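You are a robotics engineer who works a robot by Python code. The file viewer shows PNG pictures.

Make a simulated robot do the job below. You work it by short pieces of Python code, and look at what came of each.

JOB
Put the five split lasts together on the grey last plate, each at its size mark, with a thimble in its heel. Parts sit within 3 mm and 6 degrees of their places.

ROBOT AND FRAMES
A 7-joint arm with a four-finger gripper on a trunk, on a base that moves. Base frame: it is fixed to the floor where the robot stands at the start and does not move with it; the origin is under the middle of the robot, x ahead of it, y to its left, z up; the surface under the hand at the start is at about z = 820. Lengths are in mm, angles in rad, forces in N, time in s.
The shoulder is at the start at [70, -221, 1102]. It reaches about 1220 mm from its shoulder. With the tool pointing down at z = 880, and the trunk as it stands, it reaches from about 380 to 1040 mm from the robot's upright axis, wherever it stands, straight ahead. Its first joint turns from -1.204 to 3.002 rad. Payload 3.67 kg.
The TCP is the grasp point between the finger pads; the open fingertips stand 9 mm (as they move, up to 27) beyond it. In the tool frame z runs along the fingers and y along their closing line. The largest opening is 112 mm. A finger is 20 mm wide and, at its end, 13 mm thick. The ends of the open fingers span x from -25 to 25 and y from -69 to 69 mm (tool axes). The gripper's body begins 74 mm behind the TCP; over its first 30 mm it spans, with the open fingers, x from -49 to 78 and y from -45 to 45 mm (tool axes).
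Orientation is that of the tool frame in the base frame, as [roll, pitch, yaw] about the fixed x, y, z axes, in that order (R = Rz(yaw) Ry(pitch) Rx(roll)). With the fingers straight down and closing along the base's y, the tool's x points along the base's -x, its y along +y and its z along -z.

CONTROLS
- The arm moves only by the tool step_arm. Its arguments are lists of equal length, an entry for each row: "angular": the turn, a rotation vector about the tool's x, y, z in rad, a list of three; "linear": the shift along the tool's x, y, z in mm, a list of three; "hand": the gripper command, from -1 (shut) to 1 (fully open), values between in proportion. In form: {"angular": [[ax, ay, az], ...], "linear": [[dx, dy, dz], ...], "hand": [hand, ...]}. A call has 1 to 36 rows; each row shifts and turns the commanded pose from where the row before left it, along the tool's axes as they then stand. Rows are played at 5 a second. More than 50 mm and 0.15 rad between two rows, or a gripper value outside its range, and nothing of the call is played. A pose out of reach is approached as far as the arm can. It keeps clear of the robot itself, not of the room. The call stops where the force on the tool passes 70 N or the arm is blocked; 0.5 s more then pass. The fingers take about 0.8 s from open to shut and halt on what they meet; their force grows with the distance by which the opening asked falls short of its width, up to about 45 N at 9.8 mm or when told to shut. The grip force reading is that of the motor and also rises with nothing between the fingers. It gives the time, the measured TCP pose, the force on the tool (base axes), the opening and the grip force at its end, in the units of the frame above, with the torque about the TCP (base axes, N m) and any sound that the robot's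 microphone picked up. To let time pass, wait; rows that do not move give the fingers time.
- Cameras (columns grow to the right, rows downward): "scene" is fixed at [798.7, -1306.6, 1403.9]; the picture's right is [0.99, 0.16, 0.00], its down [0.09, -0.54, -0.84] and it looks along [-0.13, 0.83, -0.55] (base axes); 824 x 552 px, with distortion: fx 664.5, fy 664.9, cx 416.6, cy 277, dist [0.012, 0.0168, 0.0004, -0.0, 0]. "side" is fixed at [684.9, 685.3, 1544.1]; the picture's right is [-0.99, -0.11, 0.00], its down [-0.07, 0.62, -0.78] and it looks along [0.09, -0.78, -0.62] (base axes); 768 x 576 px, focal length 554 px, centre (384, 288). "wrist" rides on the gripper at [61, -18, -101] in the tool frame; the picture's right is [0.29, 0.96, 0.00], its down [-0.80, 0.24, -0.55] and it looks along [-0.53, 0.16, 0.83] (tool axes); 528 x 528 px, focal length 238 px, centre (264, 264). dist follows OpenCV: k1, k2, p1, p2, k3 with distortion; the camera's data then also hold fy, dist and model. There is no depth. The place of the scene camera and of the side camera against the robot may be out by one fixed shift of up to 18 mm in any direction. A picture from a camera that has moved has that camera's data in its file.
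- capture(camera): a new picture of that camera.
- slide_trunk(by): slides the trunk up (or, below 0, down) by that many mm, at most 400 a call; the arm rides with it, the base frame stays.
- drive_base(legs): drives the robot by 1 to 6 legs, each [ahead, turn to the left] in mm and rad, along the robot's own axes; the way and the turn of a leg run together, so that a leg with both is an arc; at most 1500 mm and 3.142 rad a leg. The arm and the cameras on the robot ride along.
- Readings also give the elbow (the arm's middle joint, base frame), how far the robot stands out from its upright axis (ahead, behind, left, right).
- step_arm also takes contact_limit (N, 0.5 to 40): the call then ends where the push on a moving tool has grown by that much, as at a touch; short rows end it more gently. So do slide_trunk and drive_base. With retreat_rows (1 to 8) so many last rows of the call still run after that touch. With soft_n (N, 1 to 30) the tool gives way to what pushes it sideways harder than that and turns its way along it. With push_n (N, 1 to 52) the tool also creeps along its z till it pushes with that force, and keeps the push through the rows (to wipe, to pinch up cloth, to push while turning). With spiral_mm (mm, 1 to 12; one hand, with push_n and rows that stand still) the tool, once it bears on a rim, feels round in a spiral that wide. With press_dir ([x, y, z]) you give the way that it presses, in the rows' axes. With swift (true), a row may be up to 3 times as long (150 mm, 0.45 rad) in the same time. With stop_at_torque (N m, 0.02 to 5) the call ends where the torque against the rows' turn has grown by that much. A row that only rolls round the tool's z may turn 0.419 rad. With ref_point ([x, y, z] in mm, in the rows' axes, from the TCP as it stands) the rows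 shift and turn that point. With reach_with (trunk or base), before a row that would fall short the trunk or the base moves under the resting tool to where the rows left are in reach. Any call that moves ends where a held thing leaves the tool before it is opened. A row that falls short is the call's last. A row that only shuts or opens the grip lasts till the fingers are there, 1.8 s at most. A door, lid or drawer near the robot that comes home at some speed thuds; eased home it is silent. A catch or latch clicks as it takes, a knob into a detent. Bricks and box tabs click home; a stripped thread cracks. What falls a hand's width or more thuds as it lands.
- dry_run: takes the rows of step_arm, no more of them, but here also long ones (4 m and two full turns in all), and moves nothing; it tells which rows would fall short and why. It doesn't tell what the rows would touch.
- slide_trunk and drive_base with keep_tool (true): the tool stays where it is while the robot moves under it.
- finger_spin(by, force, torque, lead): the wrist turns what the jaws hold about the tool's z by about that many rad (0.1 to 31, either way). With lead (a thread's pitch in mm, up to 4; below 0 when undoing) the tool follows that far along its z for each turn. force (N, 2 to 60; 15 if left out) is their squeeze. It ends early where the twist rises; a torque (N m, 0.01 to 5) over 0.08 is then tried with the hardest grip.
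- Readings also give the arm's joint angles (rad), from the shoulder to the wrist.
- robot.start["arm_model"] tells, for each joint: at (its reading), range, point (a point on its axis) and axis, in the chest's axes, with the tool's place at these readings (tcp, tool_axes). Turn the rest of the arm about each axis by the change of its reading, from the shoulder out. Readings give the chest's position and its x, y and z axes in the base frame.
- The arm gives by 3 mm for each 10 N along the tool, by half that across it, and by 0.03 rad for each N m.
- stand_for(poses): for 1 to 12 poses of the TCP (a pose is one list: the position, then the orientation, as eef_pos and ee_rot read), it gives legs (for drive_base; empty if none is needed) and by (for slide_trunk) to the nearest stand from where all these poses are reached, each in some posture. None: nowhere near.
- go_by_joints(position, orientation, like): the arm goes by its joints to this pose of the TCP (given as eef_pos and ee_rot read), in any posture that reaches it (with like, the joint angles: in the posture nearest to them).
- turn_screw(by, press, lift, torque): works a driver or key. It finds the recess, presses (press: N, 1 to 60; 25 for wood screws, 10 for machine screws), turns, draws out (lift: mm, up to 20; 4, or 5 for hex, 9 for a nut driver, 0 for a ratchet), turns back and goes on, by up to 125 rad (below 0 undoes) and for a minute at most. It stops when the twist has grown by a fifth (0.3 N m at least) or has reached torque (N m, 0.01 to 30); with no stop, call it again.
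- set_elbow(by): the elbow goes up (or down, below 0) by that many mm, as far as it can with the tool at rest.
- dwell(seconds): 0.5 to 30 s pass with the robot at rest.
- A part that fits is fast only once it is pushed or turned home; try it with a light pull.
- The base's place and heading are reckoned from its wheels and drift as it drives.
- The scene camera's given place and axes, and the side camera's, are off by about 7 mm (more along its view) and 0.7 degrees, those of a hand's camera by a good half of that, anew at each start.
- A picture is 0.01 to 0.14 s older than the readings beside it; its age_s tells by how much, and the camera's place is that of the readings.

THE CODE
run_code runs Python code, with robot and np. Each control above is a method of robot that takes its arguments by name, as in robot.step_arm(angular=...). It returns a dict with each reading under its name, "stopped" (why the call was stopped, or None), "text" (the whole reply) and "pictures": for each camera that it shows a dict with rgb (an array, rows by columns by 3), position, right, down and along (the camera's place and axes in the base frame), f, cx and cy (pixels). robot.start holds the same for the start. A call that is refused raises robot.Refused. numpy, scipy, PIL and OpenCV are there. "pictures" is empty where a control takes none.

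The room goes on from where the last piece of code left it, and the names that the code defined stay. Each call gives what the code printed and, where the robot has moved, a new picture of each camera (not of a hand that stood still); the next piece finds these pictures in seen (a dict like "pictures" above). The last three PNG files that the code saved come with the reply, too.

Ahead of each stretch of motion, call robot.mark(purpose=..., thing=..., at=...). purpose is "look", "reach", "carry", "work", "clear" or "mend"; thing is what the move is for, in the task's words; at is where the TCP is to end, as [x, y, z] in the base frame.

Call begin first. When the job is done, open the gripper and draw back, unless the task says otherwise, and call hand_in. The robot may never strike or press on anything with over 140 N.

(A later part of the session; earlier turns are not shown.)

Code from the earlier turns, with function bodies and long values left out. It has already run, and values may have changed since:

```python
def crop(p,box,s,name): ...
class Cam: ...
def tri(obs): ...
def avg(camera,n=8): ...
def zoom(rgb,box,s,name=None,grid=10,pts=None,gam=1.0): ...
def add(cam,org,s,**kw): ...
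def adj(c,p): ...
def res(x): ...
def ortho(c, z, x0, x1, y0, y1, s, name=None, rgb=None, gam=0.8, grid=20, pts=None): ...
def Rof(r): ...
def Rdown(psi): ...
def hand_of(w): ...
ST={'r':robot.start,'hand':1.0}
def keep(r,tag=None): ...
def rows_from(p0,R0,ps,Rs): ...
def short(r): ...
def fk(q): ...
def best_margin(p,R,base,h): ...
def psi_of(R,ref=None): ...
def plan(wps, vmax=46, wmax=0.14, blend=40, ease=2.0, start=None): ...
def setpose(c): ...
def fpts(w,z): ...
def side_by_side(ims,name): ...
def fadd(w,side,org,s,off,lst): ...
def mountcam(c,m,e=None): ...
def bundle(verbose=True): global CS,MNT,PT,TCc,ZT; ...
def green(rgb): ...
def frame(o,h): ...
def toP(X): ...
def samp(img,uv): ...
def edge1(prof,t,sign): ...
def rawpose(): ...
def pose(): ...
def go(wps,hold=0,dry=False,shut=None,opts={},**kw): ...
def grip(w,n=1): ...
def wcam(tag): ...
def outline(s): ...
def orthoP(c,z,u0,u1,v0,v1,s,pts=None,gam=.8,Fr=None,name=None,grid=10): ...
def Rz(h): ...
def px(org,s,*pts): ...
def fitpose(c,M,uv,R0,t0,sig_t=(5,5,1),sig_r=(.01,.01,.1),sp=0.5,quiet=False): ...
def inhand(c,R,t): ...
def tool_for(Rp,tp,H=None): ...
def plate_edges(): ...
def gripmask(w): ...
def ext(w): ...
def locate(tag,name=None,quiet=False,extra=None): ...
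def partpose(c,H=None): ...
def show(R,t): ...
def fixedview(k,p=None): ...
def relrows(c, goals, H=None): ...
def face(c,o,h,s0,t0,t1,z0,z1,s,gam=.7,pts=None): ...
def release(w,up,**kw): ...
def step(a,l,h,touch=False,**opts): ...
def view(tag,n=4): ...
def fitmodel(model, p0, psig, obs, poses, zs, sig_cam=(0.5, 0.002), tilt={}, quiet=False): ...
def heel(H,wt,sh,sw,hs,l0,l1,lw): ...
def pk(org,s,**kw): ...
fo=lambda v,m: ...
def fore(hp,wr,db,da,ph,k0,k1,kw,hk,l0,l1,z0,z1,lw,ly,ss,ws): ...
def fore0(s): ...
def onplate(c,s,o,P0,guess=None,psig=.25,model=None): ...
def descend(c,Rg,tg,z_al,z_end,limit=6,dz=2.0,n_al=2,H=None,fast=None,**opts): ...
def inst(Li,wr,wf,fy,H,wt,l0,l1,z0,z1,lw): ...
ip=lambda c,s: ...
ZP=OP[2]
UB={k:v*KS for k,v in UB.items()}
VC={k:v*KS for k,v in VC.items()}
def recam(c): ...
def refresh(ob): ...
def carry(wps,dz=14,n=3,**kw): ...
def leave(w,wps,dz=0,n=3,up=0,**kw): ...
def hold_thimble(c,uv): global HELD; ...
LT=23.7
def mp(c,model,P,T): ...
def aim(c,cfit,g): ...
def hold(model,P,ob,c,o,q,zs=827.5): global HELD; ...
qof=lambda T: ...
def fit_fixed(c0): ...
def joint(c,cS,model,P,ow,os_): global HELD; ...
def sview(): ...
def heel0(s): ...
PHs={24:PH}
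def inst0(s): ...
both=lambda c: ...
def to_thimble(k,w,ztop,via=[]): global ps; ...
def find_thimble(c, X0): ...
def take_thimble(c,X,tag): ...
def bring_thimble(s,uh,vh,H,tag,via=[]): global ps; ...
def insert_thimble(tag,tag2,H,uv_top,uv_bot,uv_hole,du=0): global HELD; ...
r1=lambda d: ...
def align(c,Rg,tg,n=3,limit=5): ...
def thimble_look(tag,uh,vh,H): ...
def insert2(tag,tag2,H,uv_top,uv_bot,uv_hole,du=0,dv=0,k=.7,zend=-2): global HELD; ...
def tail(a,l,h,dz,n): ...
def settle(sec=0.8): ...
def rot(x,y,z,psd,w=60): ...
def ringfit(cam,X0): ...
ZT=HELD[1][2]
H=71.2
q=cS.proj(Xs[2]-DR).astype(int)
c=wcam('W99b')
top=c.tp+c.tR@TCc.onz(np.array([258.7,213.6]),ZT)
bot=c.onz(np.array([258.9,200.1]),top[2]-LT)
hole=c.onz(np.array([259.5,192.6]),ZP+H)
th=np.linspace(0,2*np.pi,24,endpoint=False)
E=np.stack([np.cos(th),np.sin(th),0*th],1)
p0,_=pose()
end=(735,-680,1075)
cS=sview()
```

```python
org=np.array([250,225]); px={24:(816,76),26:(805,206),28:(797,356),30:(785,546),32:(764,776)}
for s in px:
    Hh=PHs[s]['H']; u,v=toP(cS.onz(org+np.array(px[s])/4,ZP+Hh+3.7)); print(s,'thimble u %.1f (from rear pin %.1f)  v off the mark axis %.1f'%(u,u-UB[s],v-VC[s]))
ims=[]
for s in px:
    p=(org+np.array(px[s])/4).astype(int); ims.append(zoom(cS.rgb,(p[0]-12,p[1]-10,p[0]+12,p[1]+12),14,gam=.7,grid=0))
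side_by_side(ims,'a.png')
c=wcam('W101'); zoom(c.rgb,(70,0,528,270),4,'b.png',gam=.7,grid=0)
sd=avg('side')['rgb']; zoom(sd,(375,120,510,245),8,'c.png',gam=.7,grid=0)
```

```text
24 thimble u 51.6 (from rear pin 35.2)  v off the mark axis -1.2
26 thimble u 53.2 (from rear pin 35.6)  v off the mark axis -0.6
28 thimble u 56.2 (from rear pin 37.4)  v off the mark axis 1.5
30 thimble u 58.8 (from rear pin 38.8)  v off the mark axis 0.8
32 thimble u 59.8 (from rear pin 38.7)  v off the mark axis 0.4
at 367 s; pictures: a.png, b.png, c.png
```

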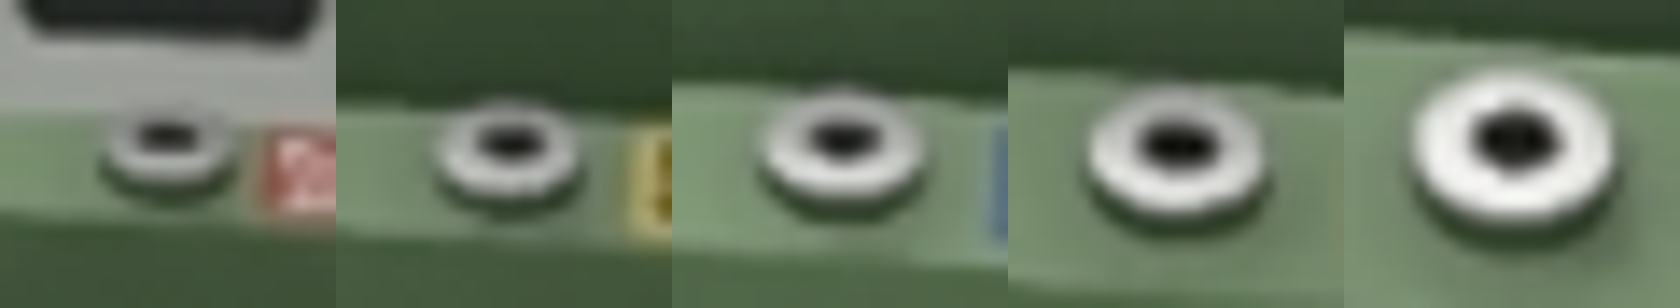

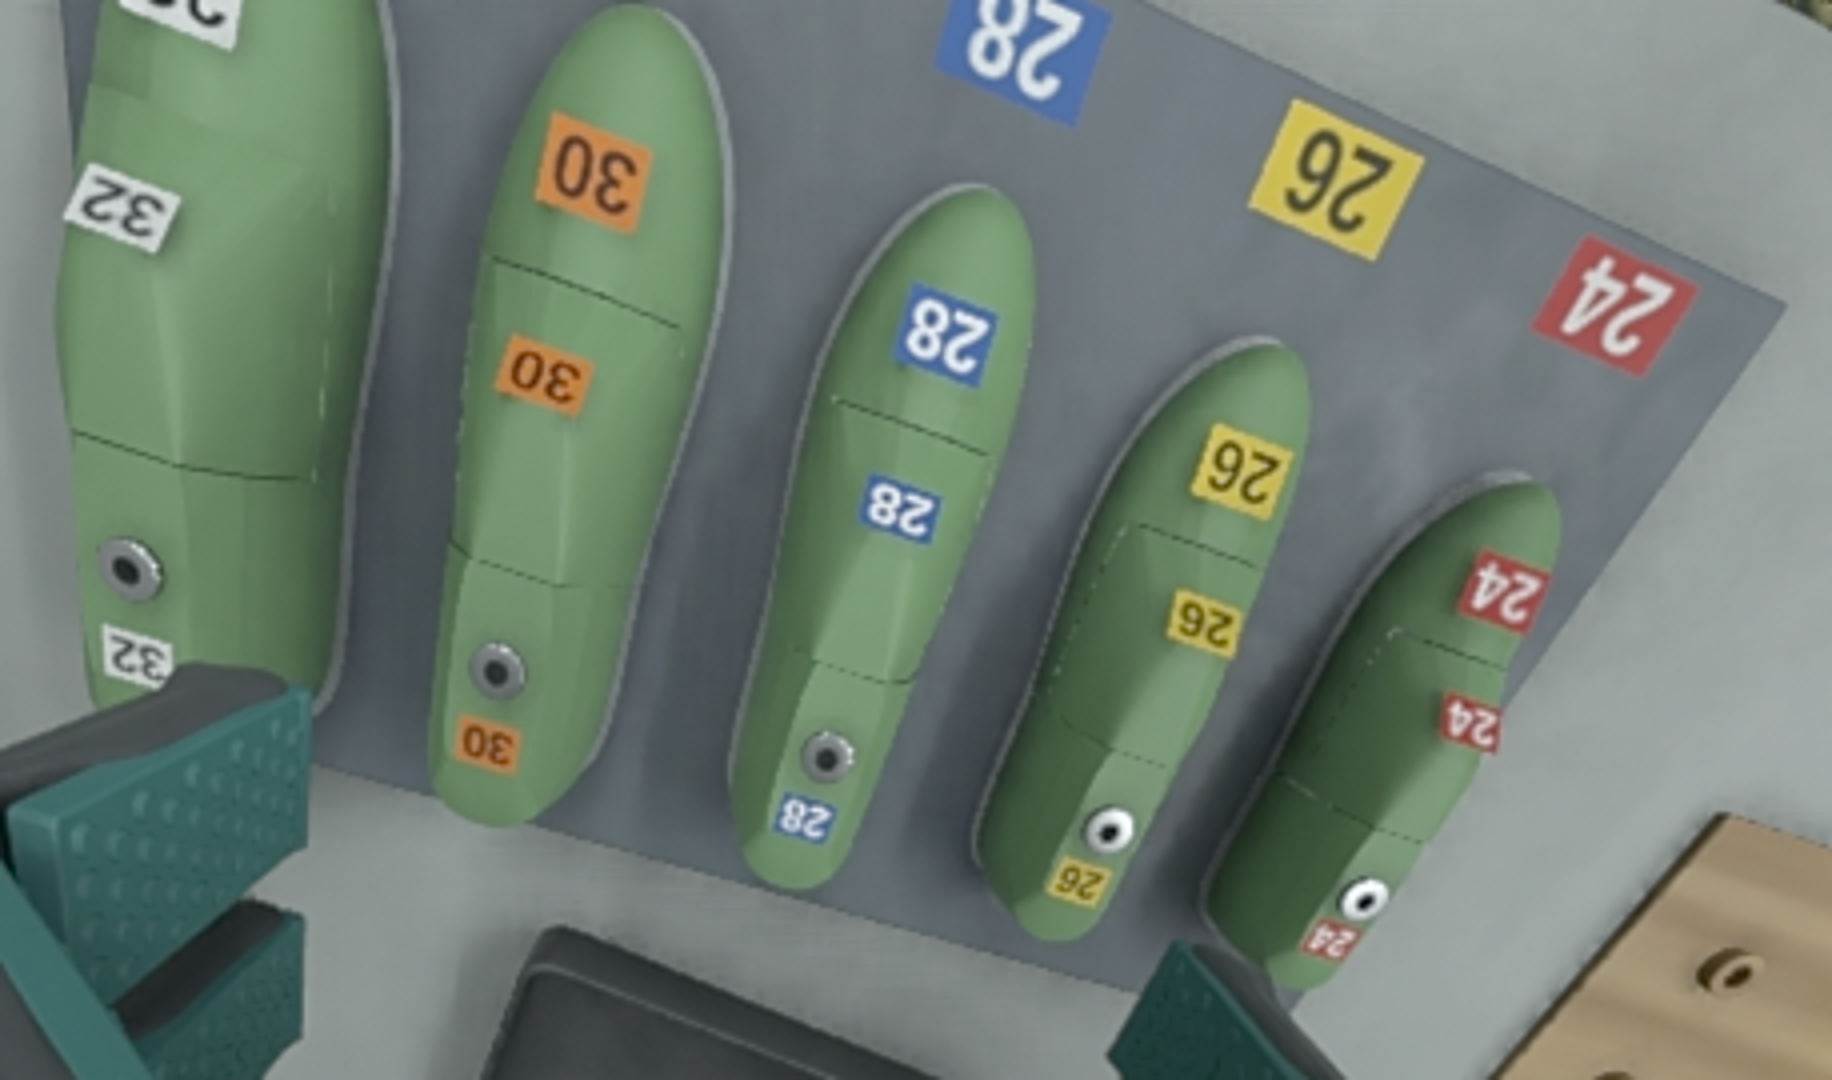

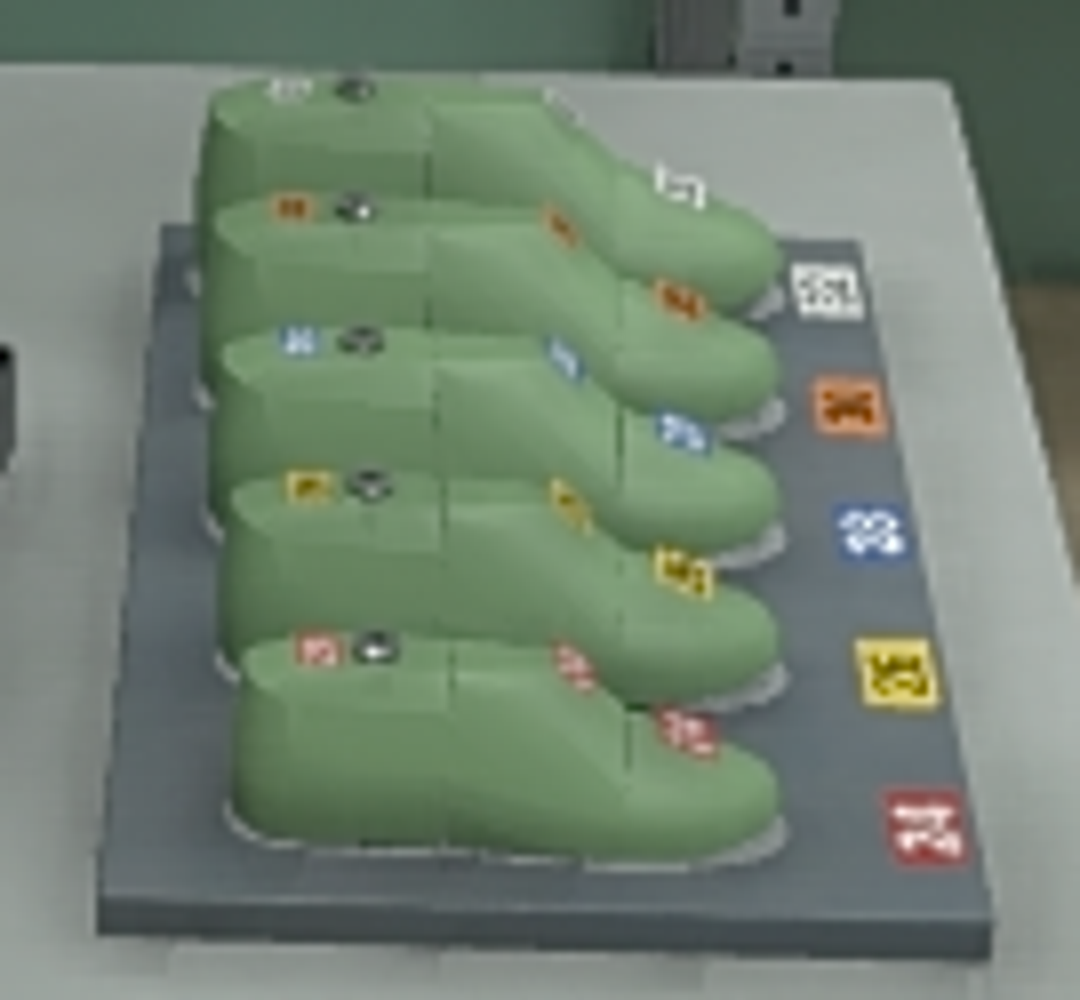

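Request:
hand_in()

```text
Handed in.
```

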